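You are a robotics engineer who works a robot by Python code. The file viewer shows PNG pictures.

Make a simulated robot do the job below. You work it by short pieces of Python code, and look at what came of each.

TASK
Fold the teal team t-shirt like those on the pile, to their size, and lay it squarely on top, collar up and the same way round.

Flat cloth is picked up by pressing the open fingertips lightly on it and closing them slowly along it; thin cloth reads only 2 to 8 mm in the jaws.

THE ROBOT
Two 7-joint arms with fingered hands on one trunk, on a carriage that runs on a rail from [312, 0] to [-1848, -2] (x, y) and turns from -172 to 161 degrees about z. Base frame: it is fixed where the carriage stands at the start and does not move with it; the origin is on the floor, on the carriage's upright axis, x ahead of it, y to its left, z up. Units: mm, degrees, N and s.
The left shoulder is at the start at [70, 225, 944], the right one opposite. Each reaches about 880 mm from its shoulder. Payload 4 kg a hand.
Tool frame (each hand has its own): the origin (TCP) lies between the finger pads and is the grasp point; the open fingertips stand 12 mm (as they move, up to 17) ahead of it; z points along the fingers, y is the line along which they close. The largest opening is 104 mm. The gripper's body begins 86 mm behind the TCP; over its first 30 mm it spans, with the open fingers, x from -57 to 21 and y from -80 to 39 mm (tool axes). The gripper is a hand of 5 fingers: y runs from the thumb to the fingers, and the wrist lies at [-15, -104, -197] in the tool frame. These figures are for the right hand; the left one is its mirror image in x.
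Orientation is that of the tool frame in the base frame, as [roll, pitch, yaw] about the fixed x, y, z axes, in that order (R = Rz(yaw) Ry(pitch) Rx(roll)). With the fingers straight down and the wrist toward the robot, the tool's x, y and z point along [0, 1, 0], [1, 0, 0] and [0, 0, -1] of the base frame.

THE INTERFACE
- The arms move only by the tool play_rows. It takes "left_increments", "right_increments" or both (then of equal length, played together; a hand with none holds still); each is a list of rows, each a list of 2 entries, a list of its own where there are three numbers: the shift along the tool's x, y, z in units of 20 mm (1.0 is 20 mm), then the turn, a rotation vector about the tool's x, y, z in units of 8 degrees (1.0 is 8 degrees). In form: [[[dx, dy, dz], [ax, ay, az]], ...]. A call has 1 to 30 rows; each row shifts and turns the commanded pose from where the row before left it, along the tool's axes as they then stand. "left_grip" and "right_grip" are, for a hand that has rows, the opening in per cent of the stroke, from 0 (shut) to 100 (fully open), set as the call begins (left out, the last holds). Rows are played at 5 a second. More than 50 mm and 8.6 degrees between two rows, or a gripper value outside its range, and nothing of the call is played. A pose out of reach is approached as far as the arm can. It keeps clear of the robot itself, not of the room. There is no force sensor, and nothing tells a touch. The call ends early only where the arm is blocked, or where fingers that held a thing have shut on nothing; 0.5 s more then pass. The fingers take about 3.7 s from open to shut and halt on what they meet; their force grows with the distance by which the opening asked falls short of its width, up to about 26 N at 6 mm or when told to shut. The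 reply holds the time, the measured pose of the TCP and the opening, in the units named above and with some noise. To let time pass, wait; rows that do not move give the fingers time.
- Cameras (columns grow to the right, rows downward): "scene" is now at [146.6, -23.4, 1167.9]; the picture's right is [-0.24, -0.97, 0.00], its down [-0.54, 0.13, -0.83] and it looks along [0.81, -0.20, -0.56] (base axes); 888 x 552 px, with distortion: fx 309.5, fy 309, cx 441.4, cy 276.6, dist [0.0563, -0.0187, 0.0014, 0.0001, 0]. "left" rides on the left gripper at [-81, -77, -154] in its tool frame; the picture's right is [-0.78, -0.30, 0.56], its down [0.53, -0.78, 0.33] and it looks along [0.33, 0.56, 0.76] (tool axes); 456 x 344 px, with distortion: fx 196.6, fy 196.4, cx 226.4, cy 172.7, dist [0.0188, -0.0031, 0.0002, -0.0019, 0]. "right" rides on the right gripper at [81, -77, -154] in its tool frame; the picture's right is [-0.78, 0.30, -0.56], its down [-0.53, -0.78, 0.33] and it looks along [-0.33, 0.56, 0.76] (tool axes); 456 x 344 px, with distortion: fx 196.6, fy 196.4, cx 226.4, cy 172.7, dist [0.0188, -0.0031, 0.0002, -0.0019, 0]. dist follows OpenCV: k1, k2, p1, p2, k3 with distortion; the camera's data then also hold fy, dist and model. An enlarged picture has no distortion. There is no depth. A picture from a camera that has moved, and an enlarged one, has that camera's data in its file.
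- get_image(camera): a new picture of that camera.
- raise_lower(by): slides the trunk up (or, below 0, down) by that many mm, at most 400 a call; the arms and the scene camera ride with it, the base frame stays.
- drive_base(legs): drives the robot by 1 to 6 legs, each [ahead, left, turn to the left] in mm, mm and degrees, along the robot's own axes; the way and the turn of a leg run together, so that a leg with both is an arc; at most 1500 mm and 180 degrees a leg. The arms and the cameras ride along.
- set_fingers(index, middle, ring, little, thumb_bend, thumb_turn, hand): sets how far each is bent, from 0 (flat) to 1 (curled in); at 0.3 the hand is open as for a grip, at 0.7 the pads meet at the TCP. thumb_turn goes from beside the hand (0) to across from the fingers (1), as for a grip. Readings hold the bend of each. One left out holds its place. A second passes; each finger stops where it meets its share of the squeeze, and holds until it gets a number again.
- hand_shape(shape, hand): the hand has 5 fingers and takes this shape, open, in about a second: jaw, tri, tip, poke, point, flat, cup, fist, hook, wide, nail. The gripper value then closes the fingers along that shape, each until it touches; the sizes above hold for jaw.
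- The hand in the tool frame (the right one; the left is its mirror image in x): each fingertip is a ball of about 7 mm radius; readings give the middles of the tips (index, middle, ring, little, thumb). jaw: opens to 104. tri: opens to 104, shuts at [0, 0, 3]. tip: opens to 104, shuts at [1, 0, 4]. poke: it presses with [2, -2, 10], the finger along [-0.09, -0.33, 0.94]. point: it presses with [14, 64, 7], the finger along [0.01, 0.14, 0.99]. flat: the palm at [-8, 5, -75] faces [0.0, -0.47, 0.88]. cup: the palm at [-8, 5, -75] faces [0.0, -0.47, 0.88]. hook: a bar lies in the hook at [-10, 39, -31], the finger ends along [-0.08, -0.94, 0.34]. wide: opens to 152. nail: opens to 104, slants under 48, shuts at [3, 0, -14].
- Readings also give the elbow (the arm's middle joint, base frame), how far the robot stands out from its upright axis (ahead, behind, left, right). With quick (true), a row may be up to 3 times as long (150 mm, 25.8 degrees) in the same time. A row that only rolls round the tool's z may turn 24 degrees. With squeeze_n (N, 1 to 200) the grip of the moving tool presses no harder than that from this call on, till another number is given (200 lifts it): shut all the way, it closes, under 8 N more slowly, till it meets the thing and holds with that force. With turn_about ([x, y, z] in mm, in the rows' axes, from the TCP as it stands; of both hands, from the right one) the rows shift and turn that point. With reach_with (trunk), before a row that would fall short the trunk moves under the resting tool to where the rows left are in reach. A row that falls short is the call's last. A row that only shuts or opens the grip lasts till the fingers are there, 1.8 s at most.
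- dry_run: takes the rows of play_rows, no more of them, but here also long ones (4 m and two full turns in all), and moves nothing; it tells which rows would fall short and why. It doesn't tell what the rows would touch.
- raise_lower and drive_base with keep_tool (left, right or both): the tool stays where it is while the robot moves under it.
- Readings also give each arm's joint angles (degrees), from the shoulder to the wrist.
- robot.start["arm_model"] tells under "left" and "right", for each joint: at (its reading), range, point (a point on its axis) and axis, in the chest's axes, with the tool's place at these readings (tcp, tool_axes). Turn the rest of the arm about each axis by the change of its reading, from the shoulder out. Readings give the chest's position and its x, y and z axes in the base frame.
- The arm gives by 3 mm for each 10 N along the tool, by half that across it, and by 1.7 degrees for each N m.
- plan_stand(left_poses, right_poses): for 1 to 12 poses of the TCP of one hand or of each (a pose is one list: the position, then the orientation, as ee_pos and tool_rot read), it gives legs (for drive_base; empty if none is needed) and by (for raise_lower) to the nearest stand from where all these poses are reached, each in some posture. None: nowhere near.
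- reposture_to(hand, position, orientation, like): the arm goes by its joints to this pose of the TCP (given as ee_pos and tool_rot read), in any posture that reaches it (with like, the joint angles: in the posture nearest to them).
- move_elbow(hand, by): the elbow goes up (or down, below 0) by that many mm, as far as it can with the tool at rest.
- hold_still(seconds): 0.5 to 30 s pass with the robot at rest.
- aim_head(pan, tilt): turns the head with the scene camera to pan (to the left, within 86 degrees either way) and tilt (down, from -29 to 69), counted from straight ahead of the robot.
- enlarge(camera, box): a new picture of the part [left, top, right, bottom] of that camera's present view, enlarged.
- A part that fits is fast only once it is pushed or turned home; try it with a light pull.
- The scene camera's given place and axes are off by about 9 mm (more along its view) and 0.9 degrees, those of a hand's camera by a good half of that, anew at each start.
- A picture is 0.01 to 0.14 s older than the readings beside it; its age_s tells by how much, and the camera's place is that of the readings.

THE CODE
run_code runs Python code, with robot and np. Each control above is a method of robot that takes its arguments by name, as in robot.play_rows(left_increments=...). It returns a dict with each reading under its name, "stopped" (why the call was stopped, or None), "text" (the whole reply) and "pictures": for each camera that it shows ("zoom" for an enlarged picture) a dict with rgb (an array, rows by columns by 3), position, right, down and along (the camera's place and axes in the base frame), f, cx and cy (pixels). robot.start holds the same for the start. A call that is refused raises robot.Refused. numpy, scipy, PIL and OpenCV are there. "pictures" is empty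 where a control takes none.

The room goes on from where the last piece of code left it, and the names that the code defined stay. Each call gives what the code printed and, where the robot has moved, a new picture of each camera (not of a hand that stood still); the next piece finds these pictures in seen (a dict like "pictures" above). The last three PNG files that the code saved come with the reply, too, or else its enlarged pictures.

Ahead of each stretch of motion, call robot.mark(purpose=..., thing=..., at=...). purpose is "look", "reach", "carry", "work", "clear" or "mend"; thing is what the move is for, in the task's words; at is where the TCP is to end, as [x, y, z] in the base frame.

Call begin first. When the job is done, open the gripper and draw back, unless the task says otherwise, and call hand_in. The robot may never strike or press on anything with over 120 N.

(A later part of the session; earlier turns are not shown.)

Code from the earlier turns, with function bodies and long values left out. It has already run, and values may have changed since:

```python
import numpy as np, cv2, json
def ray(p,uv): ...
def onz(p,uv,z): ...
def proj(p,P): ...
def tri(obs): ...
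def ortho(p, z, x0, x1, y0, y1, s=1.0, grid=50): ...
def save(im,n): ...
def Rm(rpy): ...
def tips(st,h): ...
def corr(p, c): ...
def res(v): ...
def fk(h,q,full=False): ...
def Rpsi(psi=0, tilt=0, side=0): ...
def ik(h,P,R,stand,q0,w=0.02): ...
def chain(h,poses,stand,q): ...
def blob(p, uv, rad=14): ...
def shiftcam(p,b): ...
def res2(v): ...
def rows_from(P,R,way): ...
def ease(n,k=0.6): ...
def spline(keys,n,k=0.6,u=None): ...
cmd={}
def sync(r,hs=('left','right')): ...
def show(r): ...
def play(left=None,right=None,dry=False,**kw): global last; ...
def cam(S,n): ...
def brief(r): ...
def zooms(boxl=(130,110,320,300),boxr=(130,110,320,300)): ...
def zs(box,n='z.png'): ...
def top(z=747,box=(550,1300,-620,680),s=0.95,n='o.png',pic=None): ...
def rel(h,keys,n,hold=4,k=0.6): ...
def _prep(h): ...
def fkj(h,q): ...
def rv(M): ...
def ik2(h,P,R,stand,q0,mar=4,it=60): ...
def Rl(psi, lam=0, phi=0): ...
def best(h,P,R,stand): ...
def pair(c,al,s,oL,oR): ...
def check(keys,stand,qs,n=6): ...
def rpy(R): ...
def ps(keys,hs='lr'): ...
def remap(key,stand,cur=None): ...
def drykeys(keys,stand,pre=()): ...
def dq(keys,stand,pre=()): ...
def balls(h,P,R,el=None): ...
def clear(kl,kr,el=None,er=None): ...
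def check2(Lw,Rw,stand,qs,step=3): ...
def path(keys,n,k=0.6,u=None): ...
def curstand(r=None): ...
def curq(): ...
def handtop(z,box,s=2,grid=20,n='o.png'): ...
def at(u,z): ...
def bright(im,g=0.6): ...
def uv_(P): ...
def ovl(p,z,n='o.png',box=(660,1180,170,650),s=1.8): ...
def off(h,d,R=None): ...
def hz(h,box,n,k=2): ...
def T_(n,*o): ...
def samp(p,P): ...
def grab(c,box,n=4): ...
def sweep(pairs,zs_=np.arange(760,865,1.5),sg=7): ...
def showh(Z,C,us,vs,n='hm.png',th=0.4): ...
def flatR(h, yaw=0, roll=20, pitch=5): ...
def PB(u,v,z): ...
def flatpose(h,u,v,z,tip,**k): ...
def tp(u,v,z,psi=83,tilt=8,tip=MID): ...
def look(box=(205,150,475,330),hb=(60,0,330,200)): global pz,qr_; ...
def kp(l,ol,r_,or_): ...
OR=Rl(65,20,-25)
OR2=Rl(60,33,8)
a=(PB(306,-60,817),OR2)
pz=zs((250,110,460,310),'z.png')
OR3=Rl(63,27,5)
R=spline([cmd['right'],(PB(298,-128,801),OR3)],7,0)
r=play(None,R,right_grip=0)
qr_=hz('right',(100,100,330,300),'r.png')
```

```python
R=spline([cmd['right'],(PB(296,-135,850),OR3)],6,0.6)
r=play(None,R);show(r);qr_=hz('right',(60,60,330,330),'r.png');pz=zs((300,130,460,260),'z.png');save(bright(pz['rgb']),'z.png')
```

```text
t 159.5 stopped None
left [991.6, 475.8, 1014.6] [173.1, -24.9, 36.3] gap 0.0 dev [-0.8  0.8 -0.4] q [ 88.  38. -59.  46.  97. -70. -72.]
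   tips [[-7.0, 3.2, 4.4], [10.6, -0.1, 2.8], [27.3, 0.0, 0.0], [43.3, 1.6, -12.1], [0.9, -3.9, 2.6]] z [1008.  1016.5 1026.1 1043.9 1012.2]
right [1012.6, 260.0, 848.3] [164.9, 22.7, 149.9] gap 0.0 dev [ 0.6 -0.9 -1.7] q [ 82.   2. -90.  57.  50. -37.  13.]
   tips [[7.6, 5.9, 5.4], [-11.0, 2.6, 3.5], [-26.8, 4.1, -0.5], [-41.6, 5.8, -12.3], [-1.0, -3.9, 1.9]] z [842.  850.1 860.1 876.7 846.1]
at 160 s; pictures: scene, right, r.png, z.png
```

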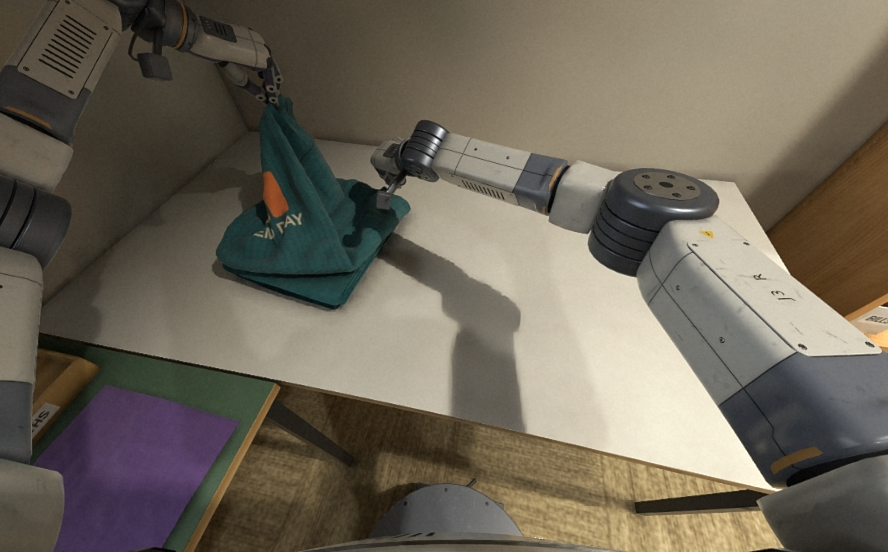

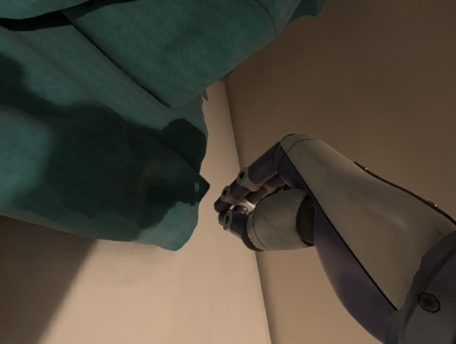

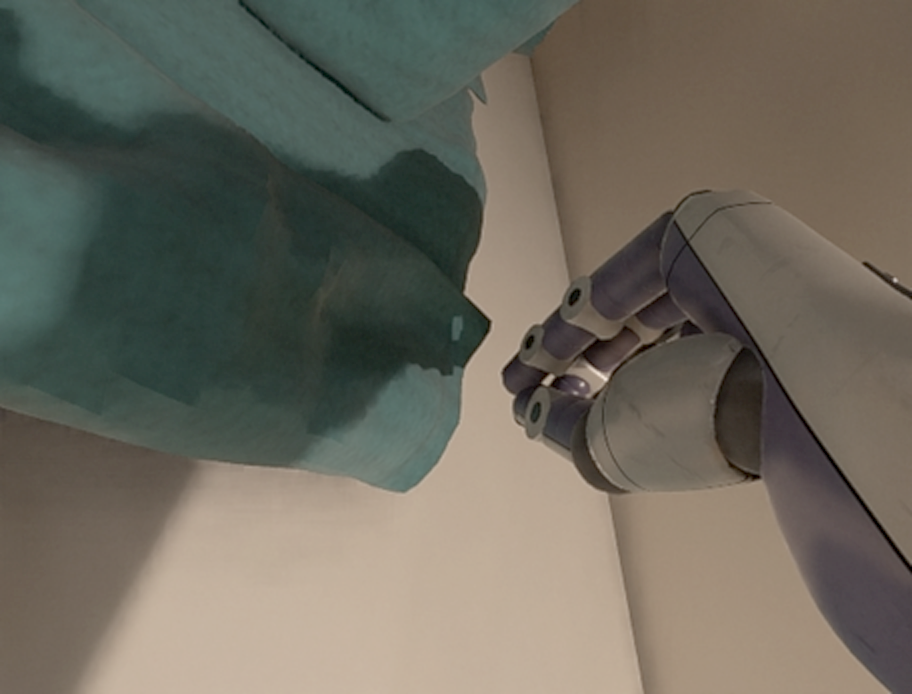

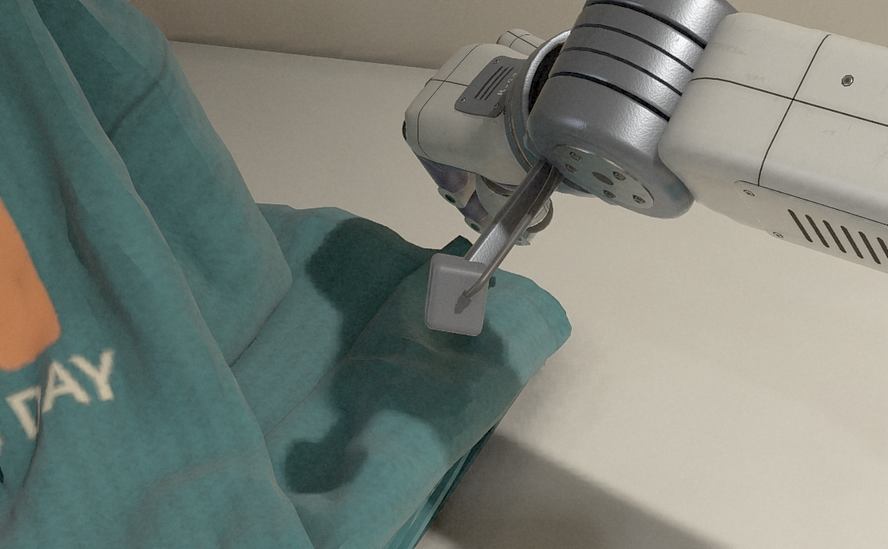

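```python
OR4=Rl(63,33,22)
IDXo=np.array([5.5,27.,4.]);THo=np.array([0.3,-28.,3.]);IDXc=np.array([6.5,4.,4.5])
Pi=PB(298,-116,793.5)+[0.6,0.9,1.3]
P0=Pi-OR4@IDXo;P1=Pi-OR4@IDXc
print('thumb open',uv_(P0+OR4@THo),'tcp',uv_(P0),uv_(P1),'cam',uv_(P0+OR4@[81,-77,-154]))
robot.mark(purpose='mend',thing='teal team t-shirt',at=P1.round().tolist())
R=spline([cmd['right'],(P0+[0,0,40],OR4)],5,0.5)+[(P0+[0,0,40],OR4)]*2+spline([(P0+[0,0,40],OR4),(P0,OR4)],6,0.8)
d=play(None,R+[(P1,OR4)],dry=True)
r=play(None,R,right_grip=38);print(uv_(tips(r,'right')),np.array(r['right_ee_pos'])-cmd['right'][0])
qr_=hz('right',(100,100,330,300),'r.png')
```

```text
thumb open [[ 290. -166.  775.]] tcp [[ 295. -142.  789.]] [[ 301. -122.  799.]] cam [[ 135. -219.  858.]]
every row is in reach
right fingertips at the last pose, as now bent (base frame): [[1017.0, 281.0, 793.0], [1030.0, 270.0, 799.0], [1041.0, 262.0, 809.0], [1048.0, 254.0, 825.0], [1019.0, 269.0, 795.0]]
[[ 298. -117.  793.]
 [ 313. -122.  800.]
 [ 324. -130.  808.]
 [ 333. -137.  825.]
 [ 291. -167.  774.]] [ 0.49166702 -1.19945538 -1.1217207 ]
at 163 s; pictures: scene, right, r.png
```

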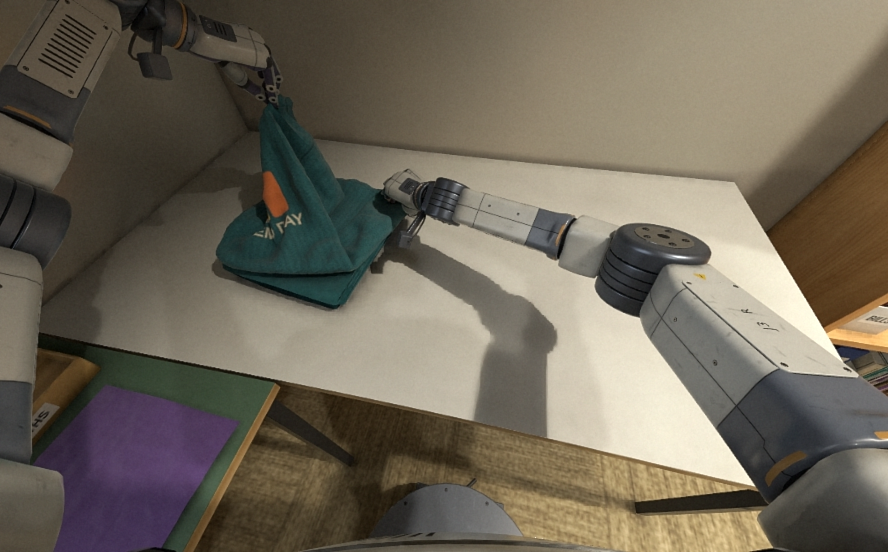

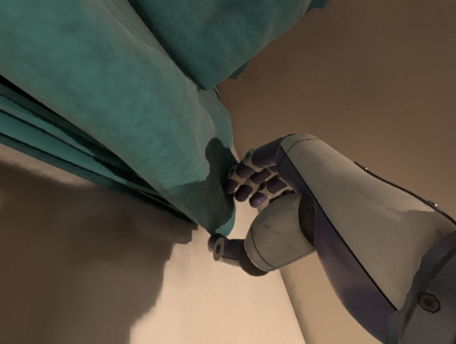

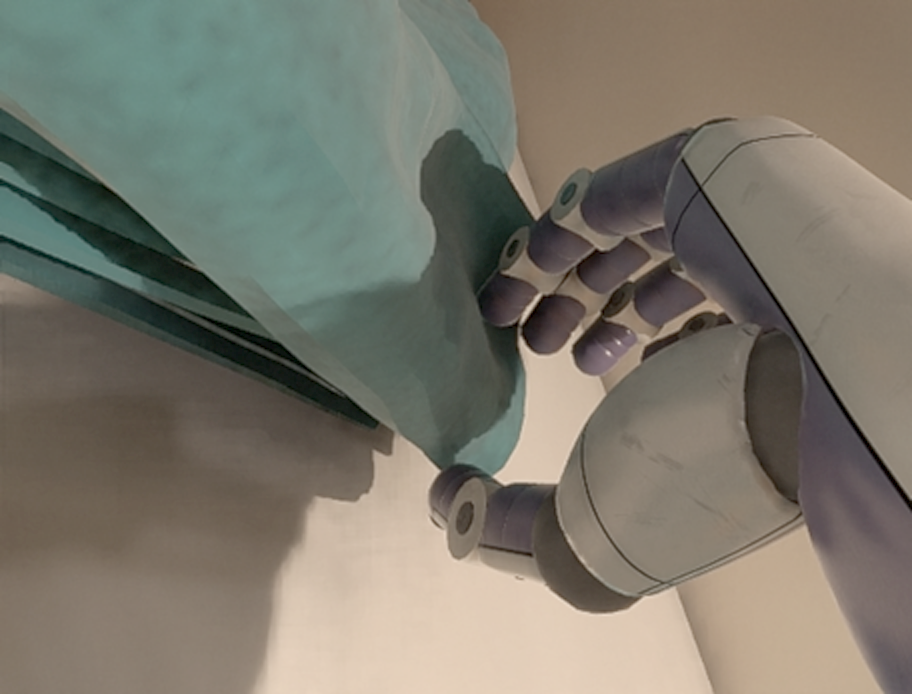

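```python
dz=OR4@np.array([0,0,4.])+[0,0,-1]
r=play(None,[(P0+dz,OR4)]);print(uv_(tips(r,'right')),np.array(r['right_ee_pos'])-cmd['right'][0])
R=spline([cmd['right'],(P1+dz+[0,0,2],OR4)],7,0)+[(P1+dz+[0,0,2],OR4)]
r=play(None,R,right_grip=0);print(uv_(tips(r,'right')),np.array(r['right_ee_pos'])-cmd['right'][0],r['right_finger_gap']);qr_=hz('right',(100,100,330,300),'r0.png')
R=spline([cmd['right'],(PB(296,-130,850),OR4)],6,0.6)
r=play(None,R);show(r);qr_=hz('right',(60,60,330,330),'r.png')
```

```text
[[ 300. -114.  790.]
 [ 314. -121.  795.]
 [ 325. -128.  804.]
 [ 333. -136.  821.]
 [ 292. -165.  769.]] [-0.72825506 -0.51555687 -1.26703843]
[[ 298. -116.  790.]
 [ 315. -122.  798.]
 [ 326. -133.  806.]
 [ 333. -140.  821.]
 [ 302. -131.  788.]] [-0.01392511 -1.06400348 -1.09770791] 0.0
t 167.4 stopped None
left [991.5, 475.7, 1014.8] [173.1, -24.9, 36.3] gap 0.0 dev [-0.9  0.7 -0.2] q [ 88.  38. -59.  46.  97. -70. -72.]
   tips [[-7.0, 3.2, 4.4], [10.6, -0.1, 2.8], [27.3, 0.0, 0.0], [43.3, 1.6, -12.1], [0.9, -3.9, 2.6]] z [1008.2 1016.7 1026.3 1044.1 1012.4]
right [1012.6, 265.4, 848.3] [154.0, 21.1, 148.3] gap 0.0 dev [-0.1 -0.5 -1.7] q [ 78.   6. -88.  62.  37. -28.  23.]
   tips [[6.0, 2.4, 4.7], [-5.5, 3.3, 5.4], [-27.9, 0.3, -0.5], [-41.7, 1.3, -11.5], [-0.1, -11.5, 4.1]] z [843.2 847.1 858.9 873.5 840.2]
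at 168 s; pictures: scene, right, r0.png, r.png
```

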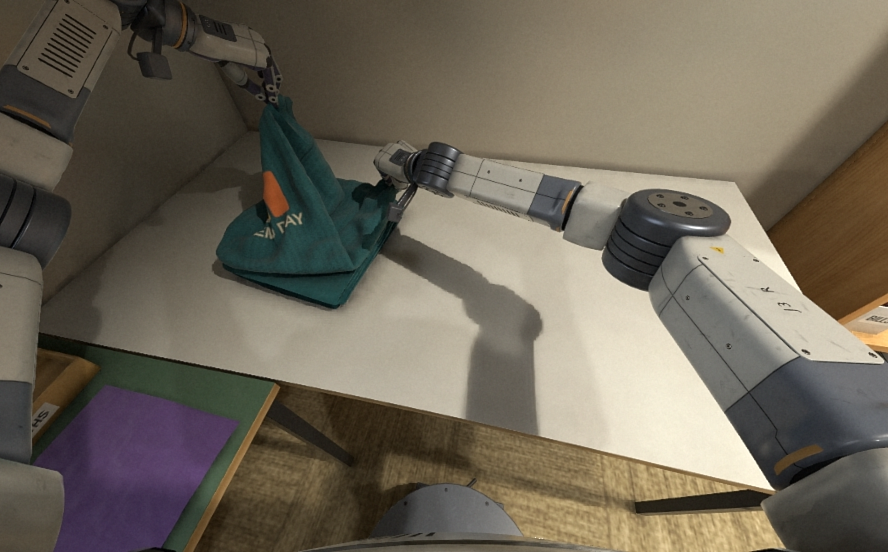

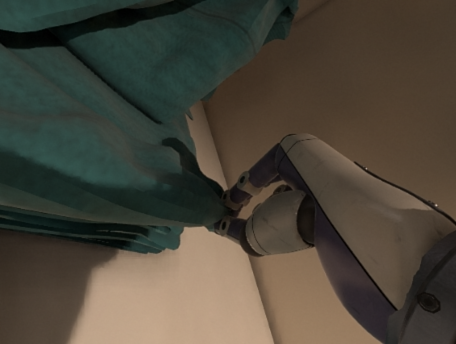

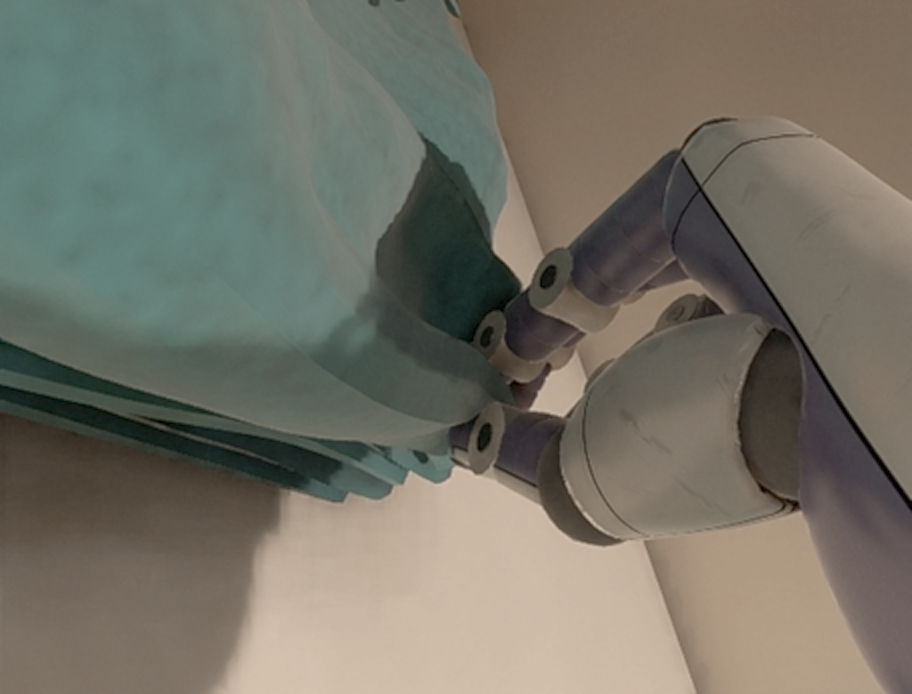

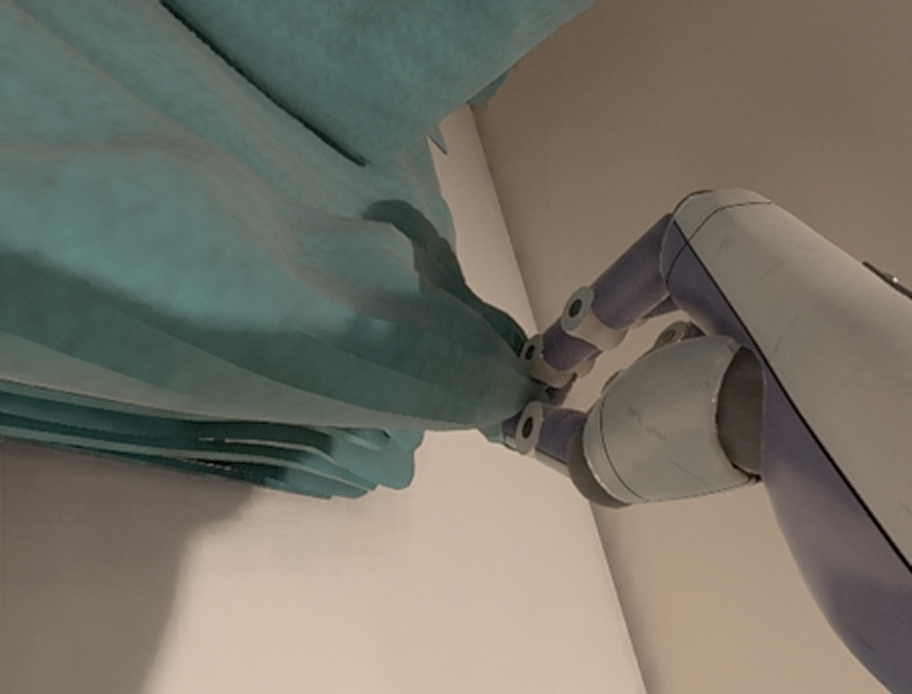

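```python
robot.mark(purpose='mend',thing='teal team t-shirt',at=[1000,-130,1270])
K=[(cmd['left'],cmd['right']),kp((985,440,1060),(-50,25,15),(990,190,980),(55,25,10)),kp((960,360,1115),(-35,20,10),(960,20,1100),(35,18,0))]
L,R=path(K,16,0.6);q_=check2(L,R,curstand(),curq(),5);d=play(L,R,dry=True)
if 'every row' in d['text']:
    r=play(L,R);show(r)
    r=robot.raise_lower(by=170);last=r;sync(r);print(r['stopped'],curstand())
```

```text
0 [ 992.  473. 1019.] [1011.  262.  861.] e 0 0 clear 153 [ 89.  38. -59.  46.  97. -70. -71.] [ 79.   7. -87.  64.  38. -30.  24.]
5 [ 987.  448. 1052.] [994. 207. 959.] e 0 0 clear 158 [ 90.  39. -59.  52.  96. -69. -60.] [ 89.  15. -85.  77.  50. -47.  24.]
10 [ 974.  401. 1091.] [ 973.  107. 1053.] e 0 0 clear 206 [ 93.  40. -61.  63.  91. -68. -38.] [ 98.  27. -80.  90.  59. -64.  32.]
15 [ 960.  360. 1115.] [ 960.   20. 1100.] e 0 0 clear 224 [ 96.  40. -63.  71.  87. -68. -21.] [103.  37. -76.  96.  65. -73.  35.]
every row is in reach
left fingertips at the last pose, as now bent (base frame): [[960.0, 354.0, 1110.0], [966.0, 371.0, 1114.0], [975.0, 384.0, 1121.0], [980.0, 394.0, 1137.0], [958.0, 364.0, 1111.0]]
right fingertips at the last pose, as now bent (base frame): [[960.0, 27.0, 1094.0], [968.0, 17.0, 1096.0], [975.0, -3.0, 1104.0], [981.0, -13.0, 1118.0], [952.0, 13.0, 1092.0]]
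t 171.4 stopped None
left [959.7, 361.4, 1114.3] [165.7, -13.9, 57.0] gap 0.0 dev [-0.3  1.4 -0.7] q [ 96.  41. -65.  72.  88. -67. -21.]
   tips [[-7.0, 3.2, 4.4], [10.6, -0.1, 2.8], [27.3, 0.0, 0.0], [43.3, 1.6, -12.1], [1.2, -4.2, 2.5]] z [1109.2 1114.2 1120.9 1136.5 1111.2]
right [960.3, 19.9, 1098.2] [165.3, 10.6, 123.8] gap 0.0 dev [ 0.3 -0.1 -1.8] q [103.  37. -76.  97.  65. -74.  35.]
   tips [[5.7, 1.3, 4.2], [-5.5, 3.3, 5.4], [-27.9, 0.3, -0.5], [-41.7, 1.3, -11.5], [-0.5, -11.9, 4.2]] z [1093.5 1094.9 1103.9 1117.1 1091.3]
None (308.1, np.float64(11.531298109784752), 1252.5)
at 175 s; pictures: scene, right, left
```

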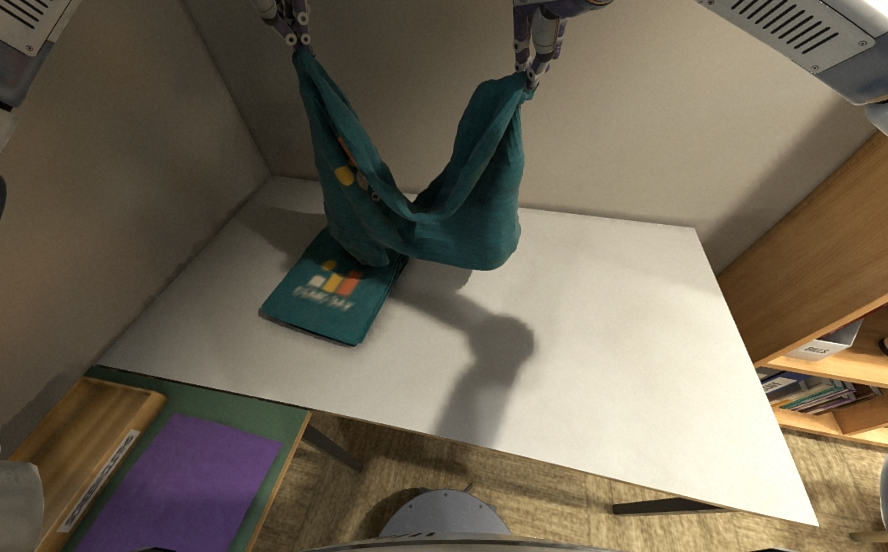

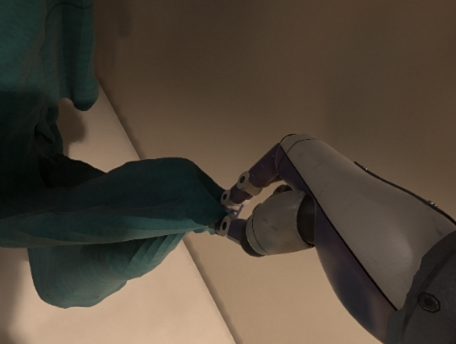

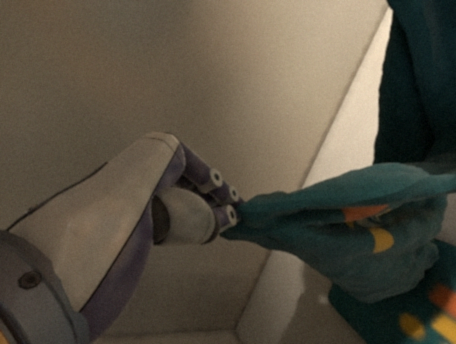

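```python
robot.mark(purpose='mend',thing='teal team t-shirt',at=[1060,-440,1295])
r=robot.drive_base(legs=[[0,0,-11.5]]);last=r;sync(r);print(r['stopped'],curstand(),cmd['left'][0],cmd['right'][0])
K=[(cmd['left'],cmd['right']),kp((1060,175,1295),(5,25,0),(1060,-440,1295),(-5,30,-10))]
L,R=path(K,16,0.8);q_=check2(L,R,curstand(),curq(),5);d=play(L,R,dry=True)
if 'every row' in d['text']:
    r=play(L,R);show(r)
```

```text
None (307.8, np.float64(0.10313229174076934), 1252.5) [1018.3  225.1 1284.2] [ 951.3 -109.2 1268.2]
0 [1019.  224. 1284.] [ 954. -116. 1269.] e 0 0 clear 227 [ 96.  41. -65.  72.  87. -67. -19.] [103.  38. -77.  97.  65. -73.  35.]
5 [1032.  209. 1288.] [ 987. -218. 1277.] e 0 0 clear 264 [ 97.  41. -68.  77.  74. -62.   4.] [102.  47. -76.  94.  62. -67.  33.]
10 [1050.  187. 1292.] [1033. -358. 1288.] e 0 0 clear 321 [ 98.  36. -72.  80.  55. -66.  37.] [ 99.  55. -75.  83.  60. -58.  28.]
15 [1060.  175. 1295.] [1060. -440. 1295.] e 0 0 clear 358 [ 99.  32. -73.  79.  46. -71.  53.] [ 98.  56. -74.  72.  60. -52.  25.]
every row is in reach
left fingertips at the last pose, as now bent (base frame): [[1065.0, 168.0, 1293.0], [1059.0, 185.0, 1292.0], [1058.0, 202.0, 1294.0], [1053.0, 217.0, 1305.0], [1057.0, 176.0, 1291.0]]
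right fingertips at the last pose, as now bent (base frame): [[1064.0, -435.0, 1292.0], [1065.0, -447.0, 1293.0], [1057.0, -468.0, 1296.0], [1051.0, -481.0, 1308.0], [1051.0, -441.0, 1285.0]]
t 181.9 stopped None
left [1059.8, 174.5, 1295.2] [155.2, 2.0, 94.5] gap 0.0 dev [-0.2 -0.5  0.2] q [ 99.  32. -72.  79.  46. -72.  52.]
   tips [[-7.0, 3.2, 4.4], [10.6, -0.1, 2.8], [27.3, 0.0, 0.0], [43.3, 1.6, -12.1], [2.0, -3.1, 2.6]] z [1292.8 1292.2 1294.2 1305.3 1291.5]
right [1059.7, -440.1, 1294.3] [150.1, 2.4, 84.2] gap 0.0 dev [-0.3 -0.1 -0.7] q [ 98.  56. -73.  72.  59. -52.  25.]
   tips [[5.7, 1.3, 4.2], [-5.5, 3.3, 5.4], [-27.9, 0.3, -0.5], [-41.7, 1.3, -11.5], [-2.5, -12.5, 4.4]] z [1291.1 1291.5 1296.1 1306.7 1284.4]
at 182 s; pictures: scene, right, left
```

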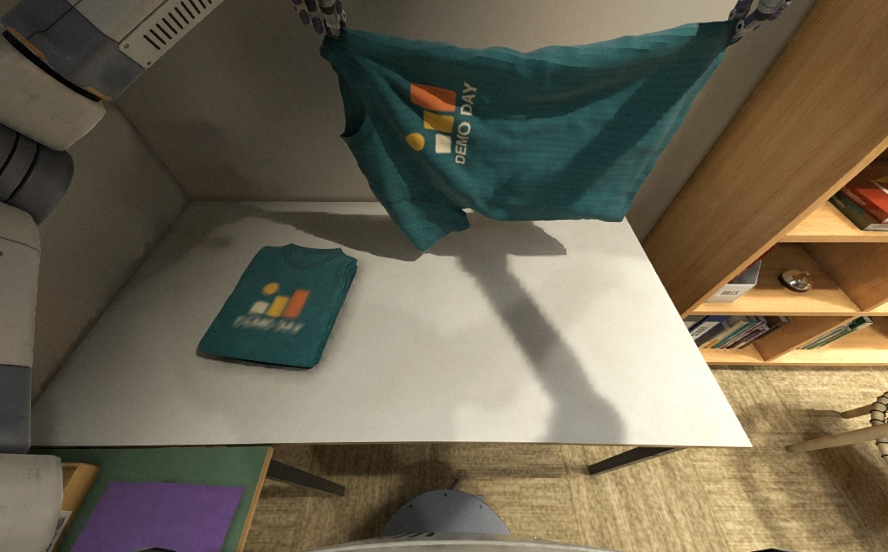

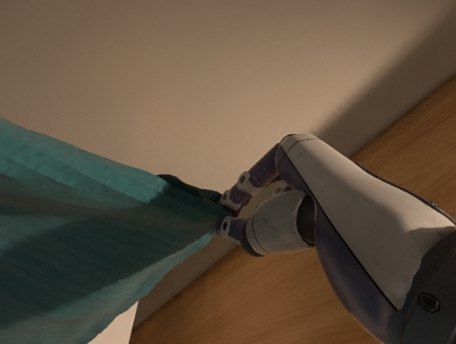

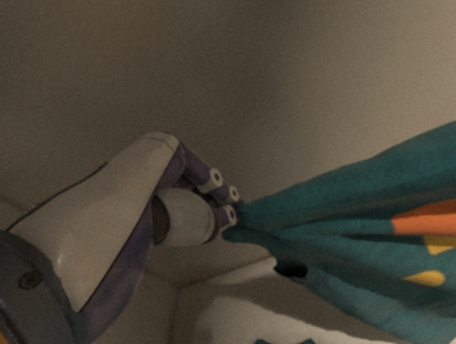

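```python
def onx(p,uv,x):
    v=ray(p,uv);o=np.array(p['position']);return o+v*((x-o[0])/v[:,0])[:,None]
sv=cam(seen,'scene')
print(onx(sv,[(347,30),(420,41),(520,54),(600,40),(725,21),(423,251),(466,212),(540,220),(625,221),(341,136),(320,50),(416,141)],1060).round(0))
```

```text
[[1060.  159. 1292.]
 [1060.   46. 1279.]
 [1060. -118. 1260.]
 [1060. -241. 1277.]
 [1060. -420. 1299.]
 [1060.   67.  782.]
 [1060.  -50.  928.]
 [1060. -242.  900.]
 [1060. -459.  895.]
 [1060.  214. 1123.]
 [1060.  210. 1266.]
 [1060.   64. 1114.]]
at 182 s; pictures: none, as the robot has not moved
```

```python
YL,YR=180,-454
def k2(x,z,l,r_,yl=YL,yr=YR): return kp((x,yl,z),(5,l,0),(x,yr,z),(-5,r_,-14))
K=[(cmd['left'],cmd['right']),k2(1158,1288,42,52),k2(1150,1252,41,51),k2(1110,1222,36,46),k2(1030,1145,26,34),k2(900,1015,14,18),k2(760,872,5,6),k2(690,805,0,0),k2(632,764,0,0,YL,YR+2)]
LA,RA=path(K[:2],9,0.8);LB,RB=path(K[1:],42,0.3)
q_=check2(LA+LB,RA+RB,curstand(),curq(),7);d=play((LA+LB)[::-2][::-1],(RA+RB)[::-2][::-1],dry=True)
if 'every row' in d['text']:
    robot.mark(purpose='mend',thing='teal team t-shirt',at=[632,YR,764])
    r=play(LA+LB[:14],RA+RB[:14]);show(r)
```

```text
0 [1065.  175. 1295.] [1065. -441. 1295.] e 0 0 clear 358 [ 98.  32. -73.  78.  45. -70.  53.] [ 97.  55. -73.  71.  59. -50.  25.]
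7 [1153.  180. 1288.] [1153. -453. 1288.] e 0 0 clear 368 [ 93.  26. -74.  65.  28. -50.  59.] [ 89.  47. -71.  57.  33. -24.  37.]
14 [1110.  180. 1222.] [1110. -454. 1222.] e 0 0 clear 369 [ 88.  33. -75.  78.  27. -56.  64.] [ 81.  55. -68.  71.  29. -30.  44.]
21 [1019.  180. 1134.] [1019. -454. 1134.] e 0 0 clear 372 [ 82.  41. -77.  98.  31. -68.  69.] [ 75.  68. -72.  90.  37. -38.  47.]
28 [ 919.  180. 1034.] [ 919. -454. 1034.] e 0 0 clear 377 [ 74.  48. -81. 114.  29. -74.  77.] [ 67.  79. -76. 103.  40. -39.  52.]
35 [820. 180. 933.] [ 820. -454.  933.] e 0 0 clear 381 [ 63.  53. -87. 125.  20. -77.  86.] [ 57.  88. -83. 112.  31. -33.  64.]
42 [727. 180. 839.] [ 727. -454.  839.] e 0 0 clear 386 [ 50.  54. -94. 128.   8. -77.  94.] [ 47.  90. -91. 113.  14. -27.  81.]
49 [643. 180. 771.] [ 643. -453.  771.] e 0 0 clear 387 [  39.   53. -101.  127.   -7.  -77.  102.] [ 39.  89. -99. 112. -17. -27. 110.]
50 [632. 180. 764.] [ 632. -452.  764.] e 0 0 clear 386 [  38.   53. -102.  127.   -9.  -78.  104.] [  37.   89. -100.  112.  -22.  -28.  114.]
every row is in reach
left fingertips at the last pose, as now bent (base frame): [[635.0, 172.0, 760.0], [629.0, 190.0, 761.0], [629.0, 207.0, 764.0], [630.0, 222.0, 776.0], [628.0, 181.0, 761.0]]
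right fingertips at the last pose, as now bent (base frame): [[634.0, -445.0, 760.0], [635.0, -458.0, 758.0], [629.0, -479.0, 763.0], [630.0, -493.0, 775.0], [619.0, -452.0, 759.0]]
t 188.3 stopped None
left [1004.1, 178.6, 1119.6] [156.3, 2.2, 94.4] gap 0.0 dev [-0.7 -1.4 -0.6] q [ 81.  42. -78. 100.  30. -69.  70.]
   tips [[-7.0, 3.2, 4.4], [10.6, -0.1, 2.8], [27.3, 0.0, 0.0], [43.3, 1.6, -12.1], [2.0, -3.1, 2.6]] z [1117.1 1116.6 1118.6 1129.7 1115.9]
right [1004.3, -454.9, 1119.7] [149.3, 4.5, 83.5] gap 0.0 dev [-0.5 -0.9 -0.5] q [ 74.  70. -73.  92.  37. -38.  48.]
   tips [[5.7, 1.3, 4.2], [-5.5, 3.3, 5.4], [-27.9, 0.3, -0.5], [-41.7, 1.3, -11.5], [-2.2, -11.3, 3.9]] z [1116.3 1117.2 1122.5 1133.5 1110.8]
at 189 s; pictures: scene, right, left
```

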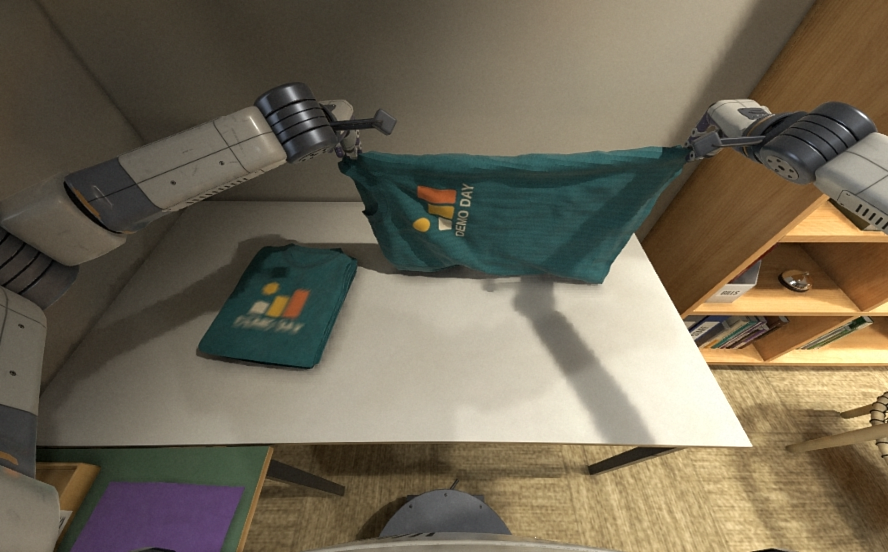

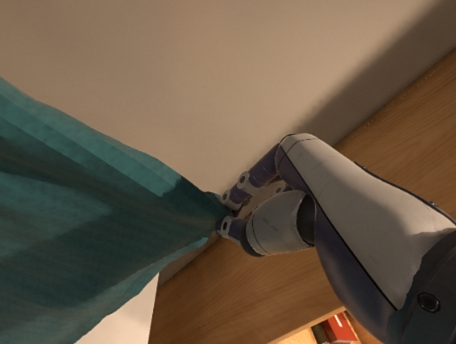

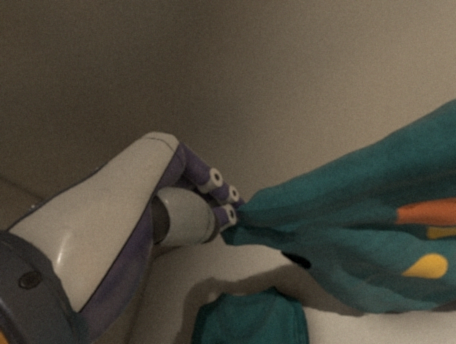

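```python
r=play(LB[14:],RB[14:]);show(r)
p=zs((330,200,760,460),'z.png');p=top(box=(550,1250,-600,300),s=1.2)
```

```text
t 196.4 stopped None
left [631.0, 178.9, 764.0] [-179.9, 0.2, 94.9] gap 0.0 dev [-1.  -1.1  0. ] q [  38.   53. -103.  127.   -8.  -78.  104.]
   tips [[-7.0, 3.2, 4.4], [10.6, -0.5, 2.9], [27.3, 0.0, 0.0], [43.3, 1.6, -12.1], [2.1, -0.4, 2.5]] z [759.6 761.1 763.9 775.9 761.5]
right [632.1, -451.8, 764.4] [-179.9, 0.1, 85.0] gap 0.0 dev [0.1 0.2 0.4] q [ 33.  89. -96. 112. -21. -28. 113.]
   tips [[5.7, 1.3, 4.2], [-5.5, 3.3, 5.4], [-27.9, 0.3, -0.5], [-41.7, 1.3, -11.5], [-1.1, -11.7, 4.1]] z [760.2 759.  764.9 776.  760.3]
at 196 s; pictures: scene, right, left, z.png, o.png
```

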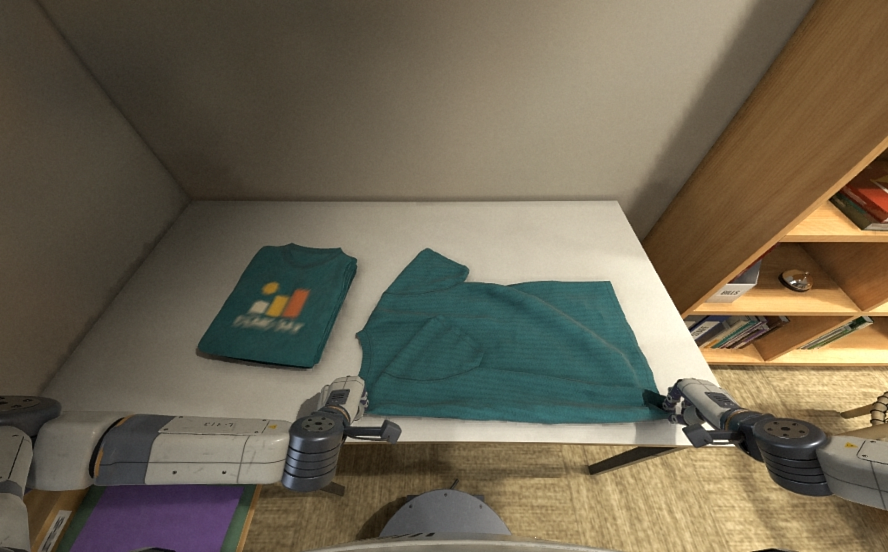

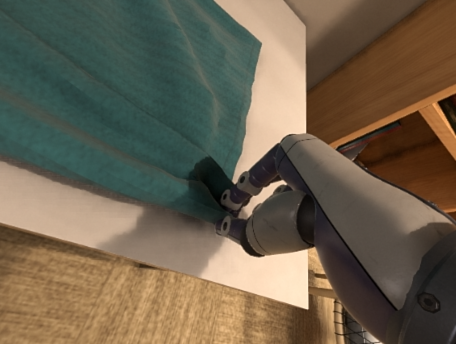

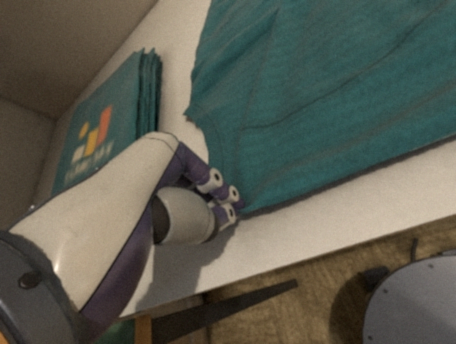

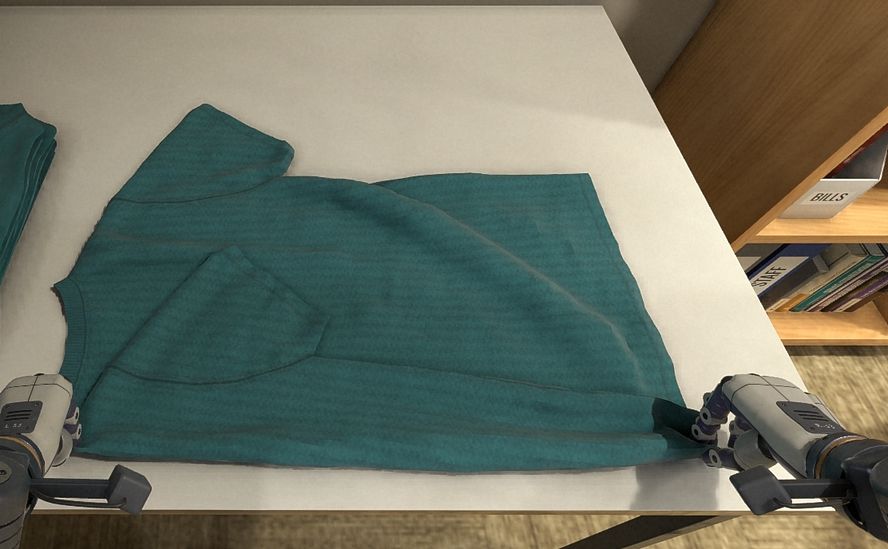

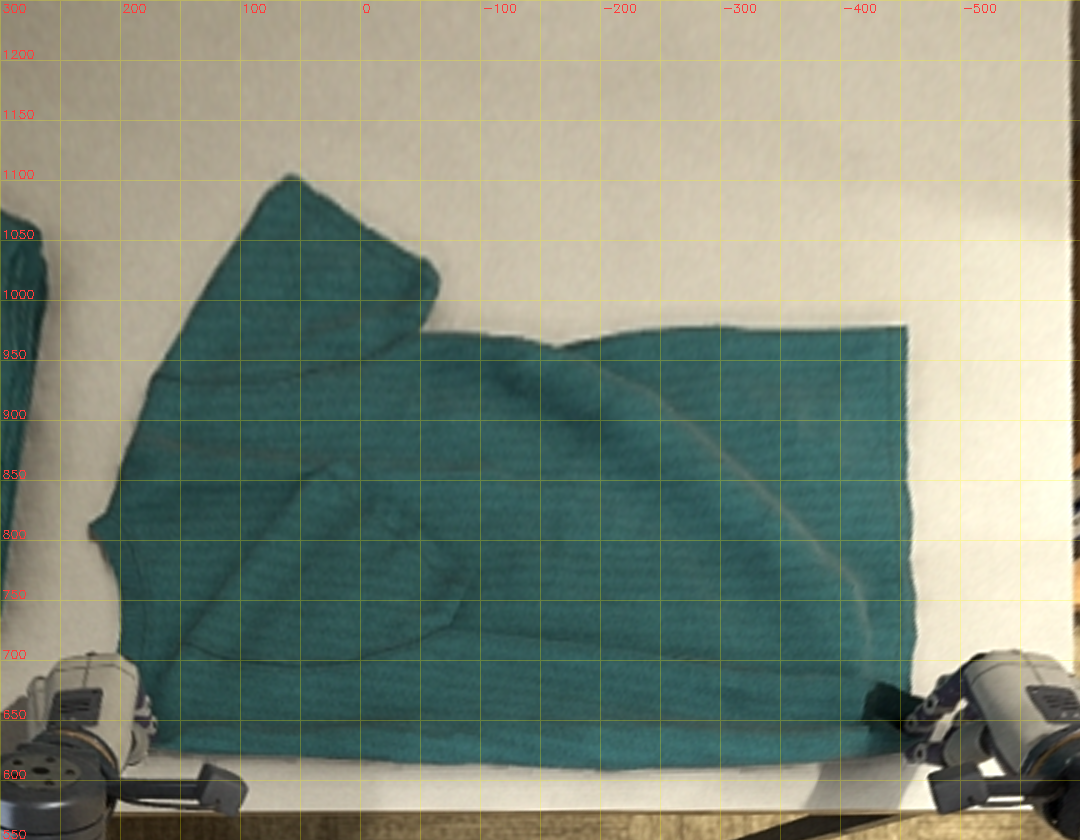

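```python
robot.mark(purpose='clear',thing='teal team t-shirt',at=[640,-452,810])
a=(cmd['left'][0]+[-5,0,3],cmd['left'][1]);b=(cmd['right'][0]+[-5,0,3],cmd['right'][1])
L=spline([cmd['left'],a],4,0)+spline([a,(a[0]+[0,0,25],a[1]),(np.array([700,165,850.]),Rpsi(2)),(np.array([1070,58,925.]),Rpsi(-8,1.2))],18,0.7)
R=spline([cmd['right'],b],4,0)+spline([b,(b[0]+[0,0,25],b[1]),(np.array([690,-450,850.]),Rpsi(-4)),(np.array([948,-432,925.]),Rpsi(0,1.2))],18,0.7)
d=play(L,R,dry=True)
r=play(L,R,left_grip=38,right_grip=38);show(r)
p=zs((330,200,760,460),'z.png');p=top(box=(550,1150,-560,300),s=1.3)
```

```text
every row is in reach
left fingertips at the last pose, as now bent (base frame): [[1072.0, 50.0, 921.0], [1072.0, 68.0, 922.0], [1074.0, 85.0, 925.0], [1078.0, 99.0, 937.0], [1069.0, 59.0, 923.0]]
right fingertips at the last pose, as now bent (base frame): [[950.0, -426.0, 921.0], [952.0, -438.0, 920.0], [948.0, -460.0, 925.0], [950.0, -474.0, 937.0], [936.0, -434.0, 921.0]]
t 201.3 stopped None
left [1069.7, 56.9, 925.0] [178.9, 0.1, 82.0] gap 39.6 dev [-0.3 -1.1  0. ] q [ 74.  10. -82.  49.  52. -52.  40.]
   tips [[-5.7, 26.9, 3.7], [11.0, 26.3, 4.2], [27.4, 27.7, -0.3], [41.7, 29.2, -11.7], [-1.2, -28.0, 3.5]] z [921.8 921.3 925.8 937.2 921. ]
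right [948.1, -431.8, 925.5] [178.7, 0.0, 90.1] gap 40.0 dev [0.1 0.2 0.5] q [ 59.  63. -69.  81.  63. -46.  23.]
   tips [[5.4, 27.0, 3.8], [-11.0, 27.6, 4.1], [-27.5, 27.8, 0.2], [-43.6, 30.4, -11.7], [0.1, -28.4, 3.4]] z [922.3 922.  925.9 937.9 921.5]
at 201 s; pictures: scene, right, left, z.png, o.png
```

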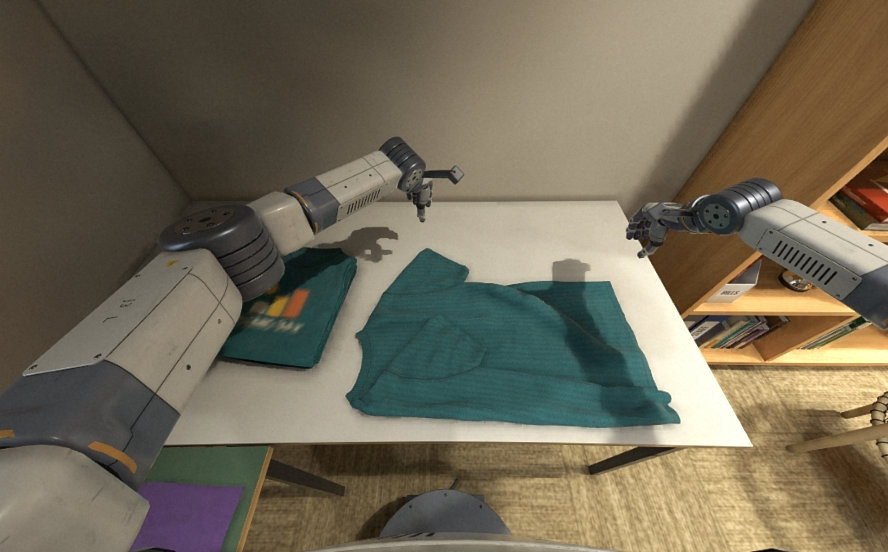

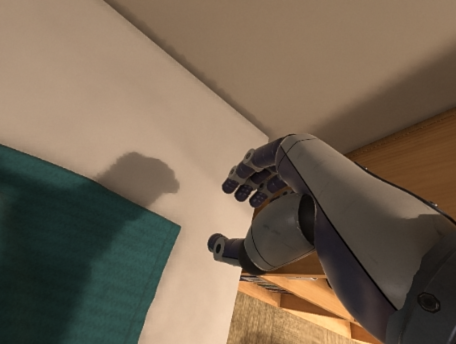

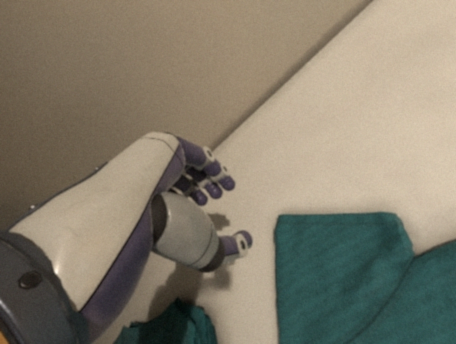

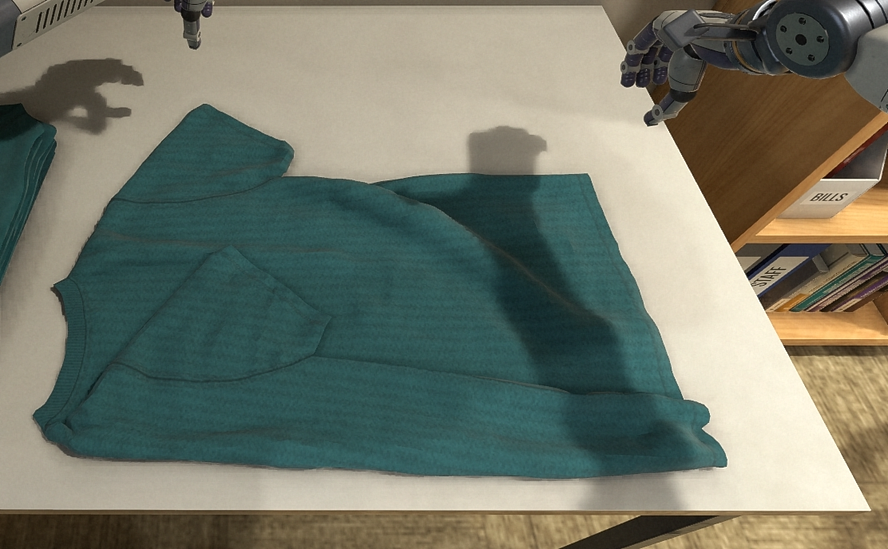

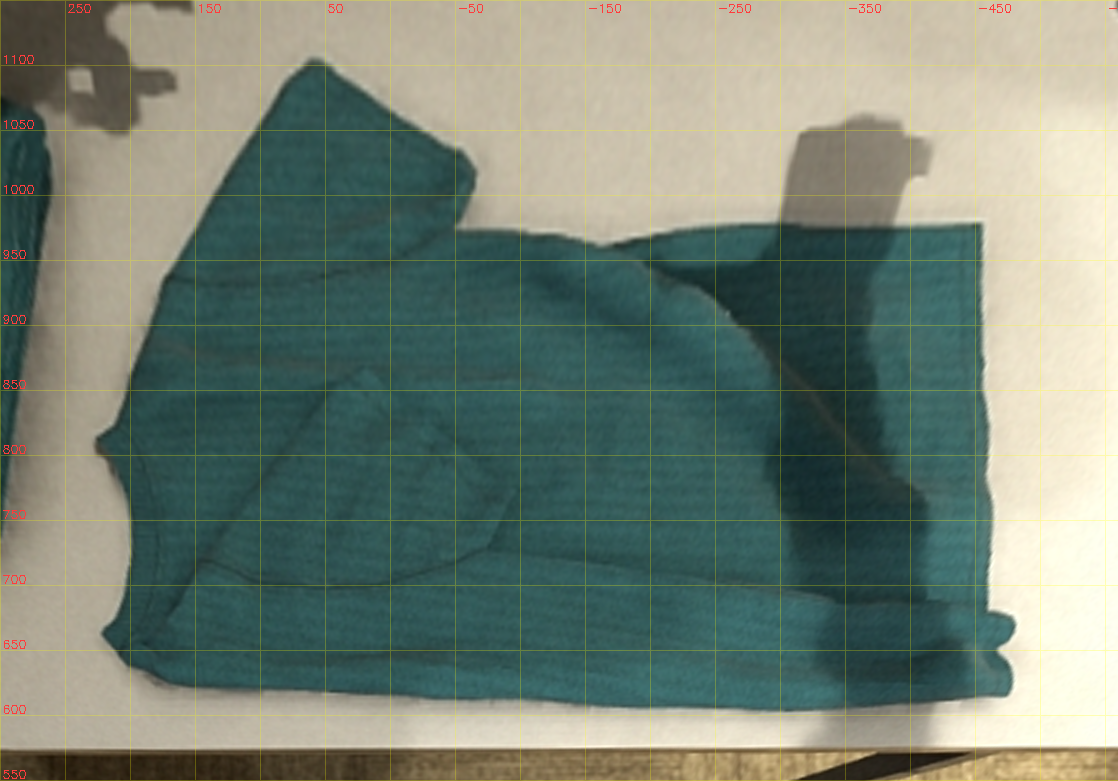

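```python
robot.mark(purpose='reach',thing='teal team t-shirt',at=[945,-433,752])
r=robot.raise_lower(by=-130);last=r;sync(r);print(curstand(),cmd['left'][0],cmd['right'][0])
L=spline([cmd['left'],((1068,55,751),Rpsi(-8,1.2))],6,0.9);R=spline([cmd['right'],((945,-433,751),Rpsi(0,1.2))],6,0.9)
d=play(L,R,dry=True);r=play(L,R);brief(r)
if min(r[h+'_ee_pos'][2]-cmd[h][0][2] for h in cmd)>1.2:
    robot.mark(purpose='work',thing='teal team t-shirt',at=[945,-433,752])
    r=play([cmd['left']]*9,[cmd['right']]*9,left_grip=0,right_grip=0);brief(r);zooms()
```

```text
(307.2, np.float64(0.09167316899321426), 1122.3) [1069.5   57.4  795.5] [ 947.6 -432.1  796.1]
every row is in reach
left fingertips at the last pose, as now bent (base frame): [[1094.0, 45.0, 747.0], [1096.0, 62.0, 747.0], [1099.0, 79.0, 751.0], [1102.0, 92.0, 763.0], [1040.0, 58.0, 747.0]]
right fingertips at the last pose, as now bent (base frame): [[972.0, -427.0, 746.0], [972.0, -444.0, 746.0], [972.0, -460.0, 750.0], [975.0, -476.0, 762.0], [917.0, -433.0, 746.0]]
l cmd z 751.0 dev [-1.  -0.3  2.7] rot [178.7, 0.1, 82.0] gap 39.6 tips [[26.9, 3.7], [26.3, 4.2], [-27.1, 3.5]] None
r cmd z 751.0 dev [-0.2  0.2  3. ] rot [178.6, 0.0, 90.0] gap 40.0 tips [[27.0, 3.8], [27.6, 4.1], [-27.7, 3.3]] None
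l cmd z 751.0 dev [-0.5 -0.7  3.7] rot [178.6, 0.0, 82.0] gap 0.0 tips [[6.3, 5.2], [3.8, 6.2], [-8.1, 4.1]] None
r cmd z 751.0 dev [ 0.  -0.1  3.1] rot [178.5, 0.0, 90.0] gap 0.0 tips [[2.8, 3.6], [1.6, 4.7], [-8.9, 3.1]] None
at 209 s; pictures: scene, right, left, h.png
```

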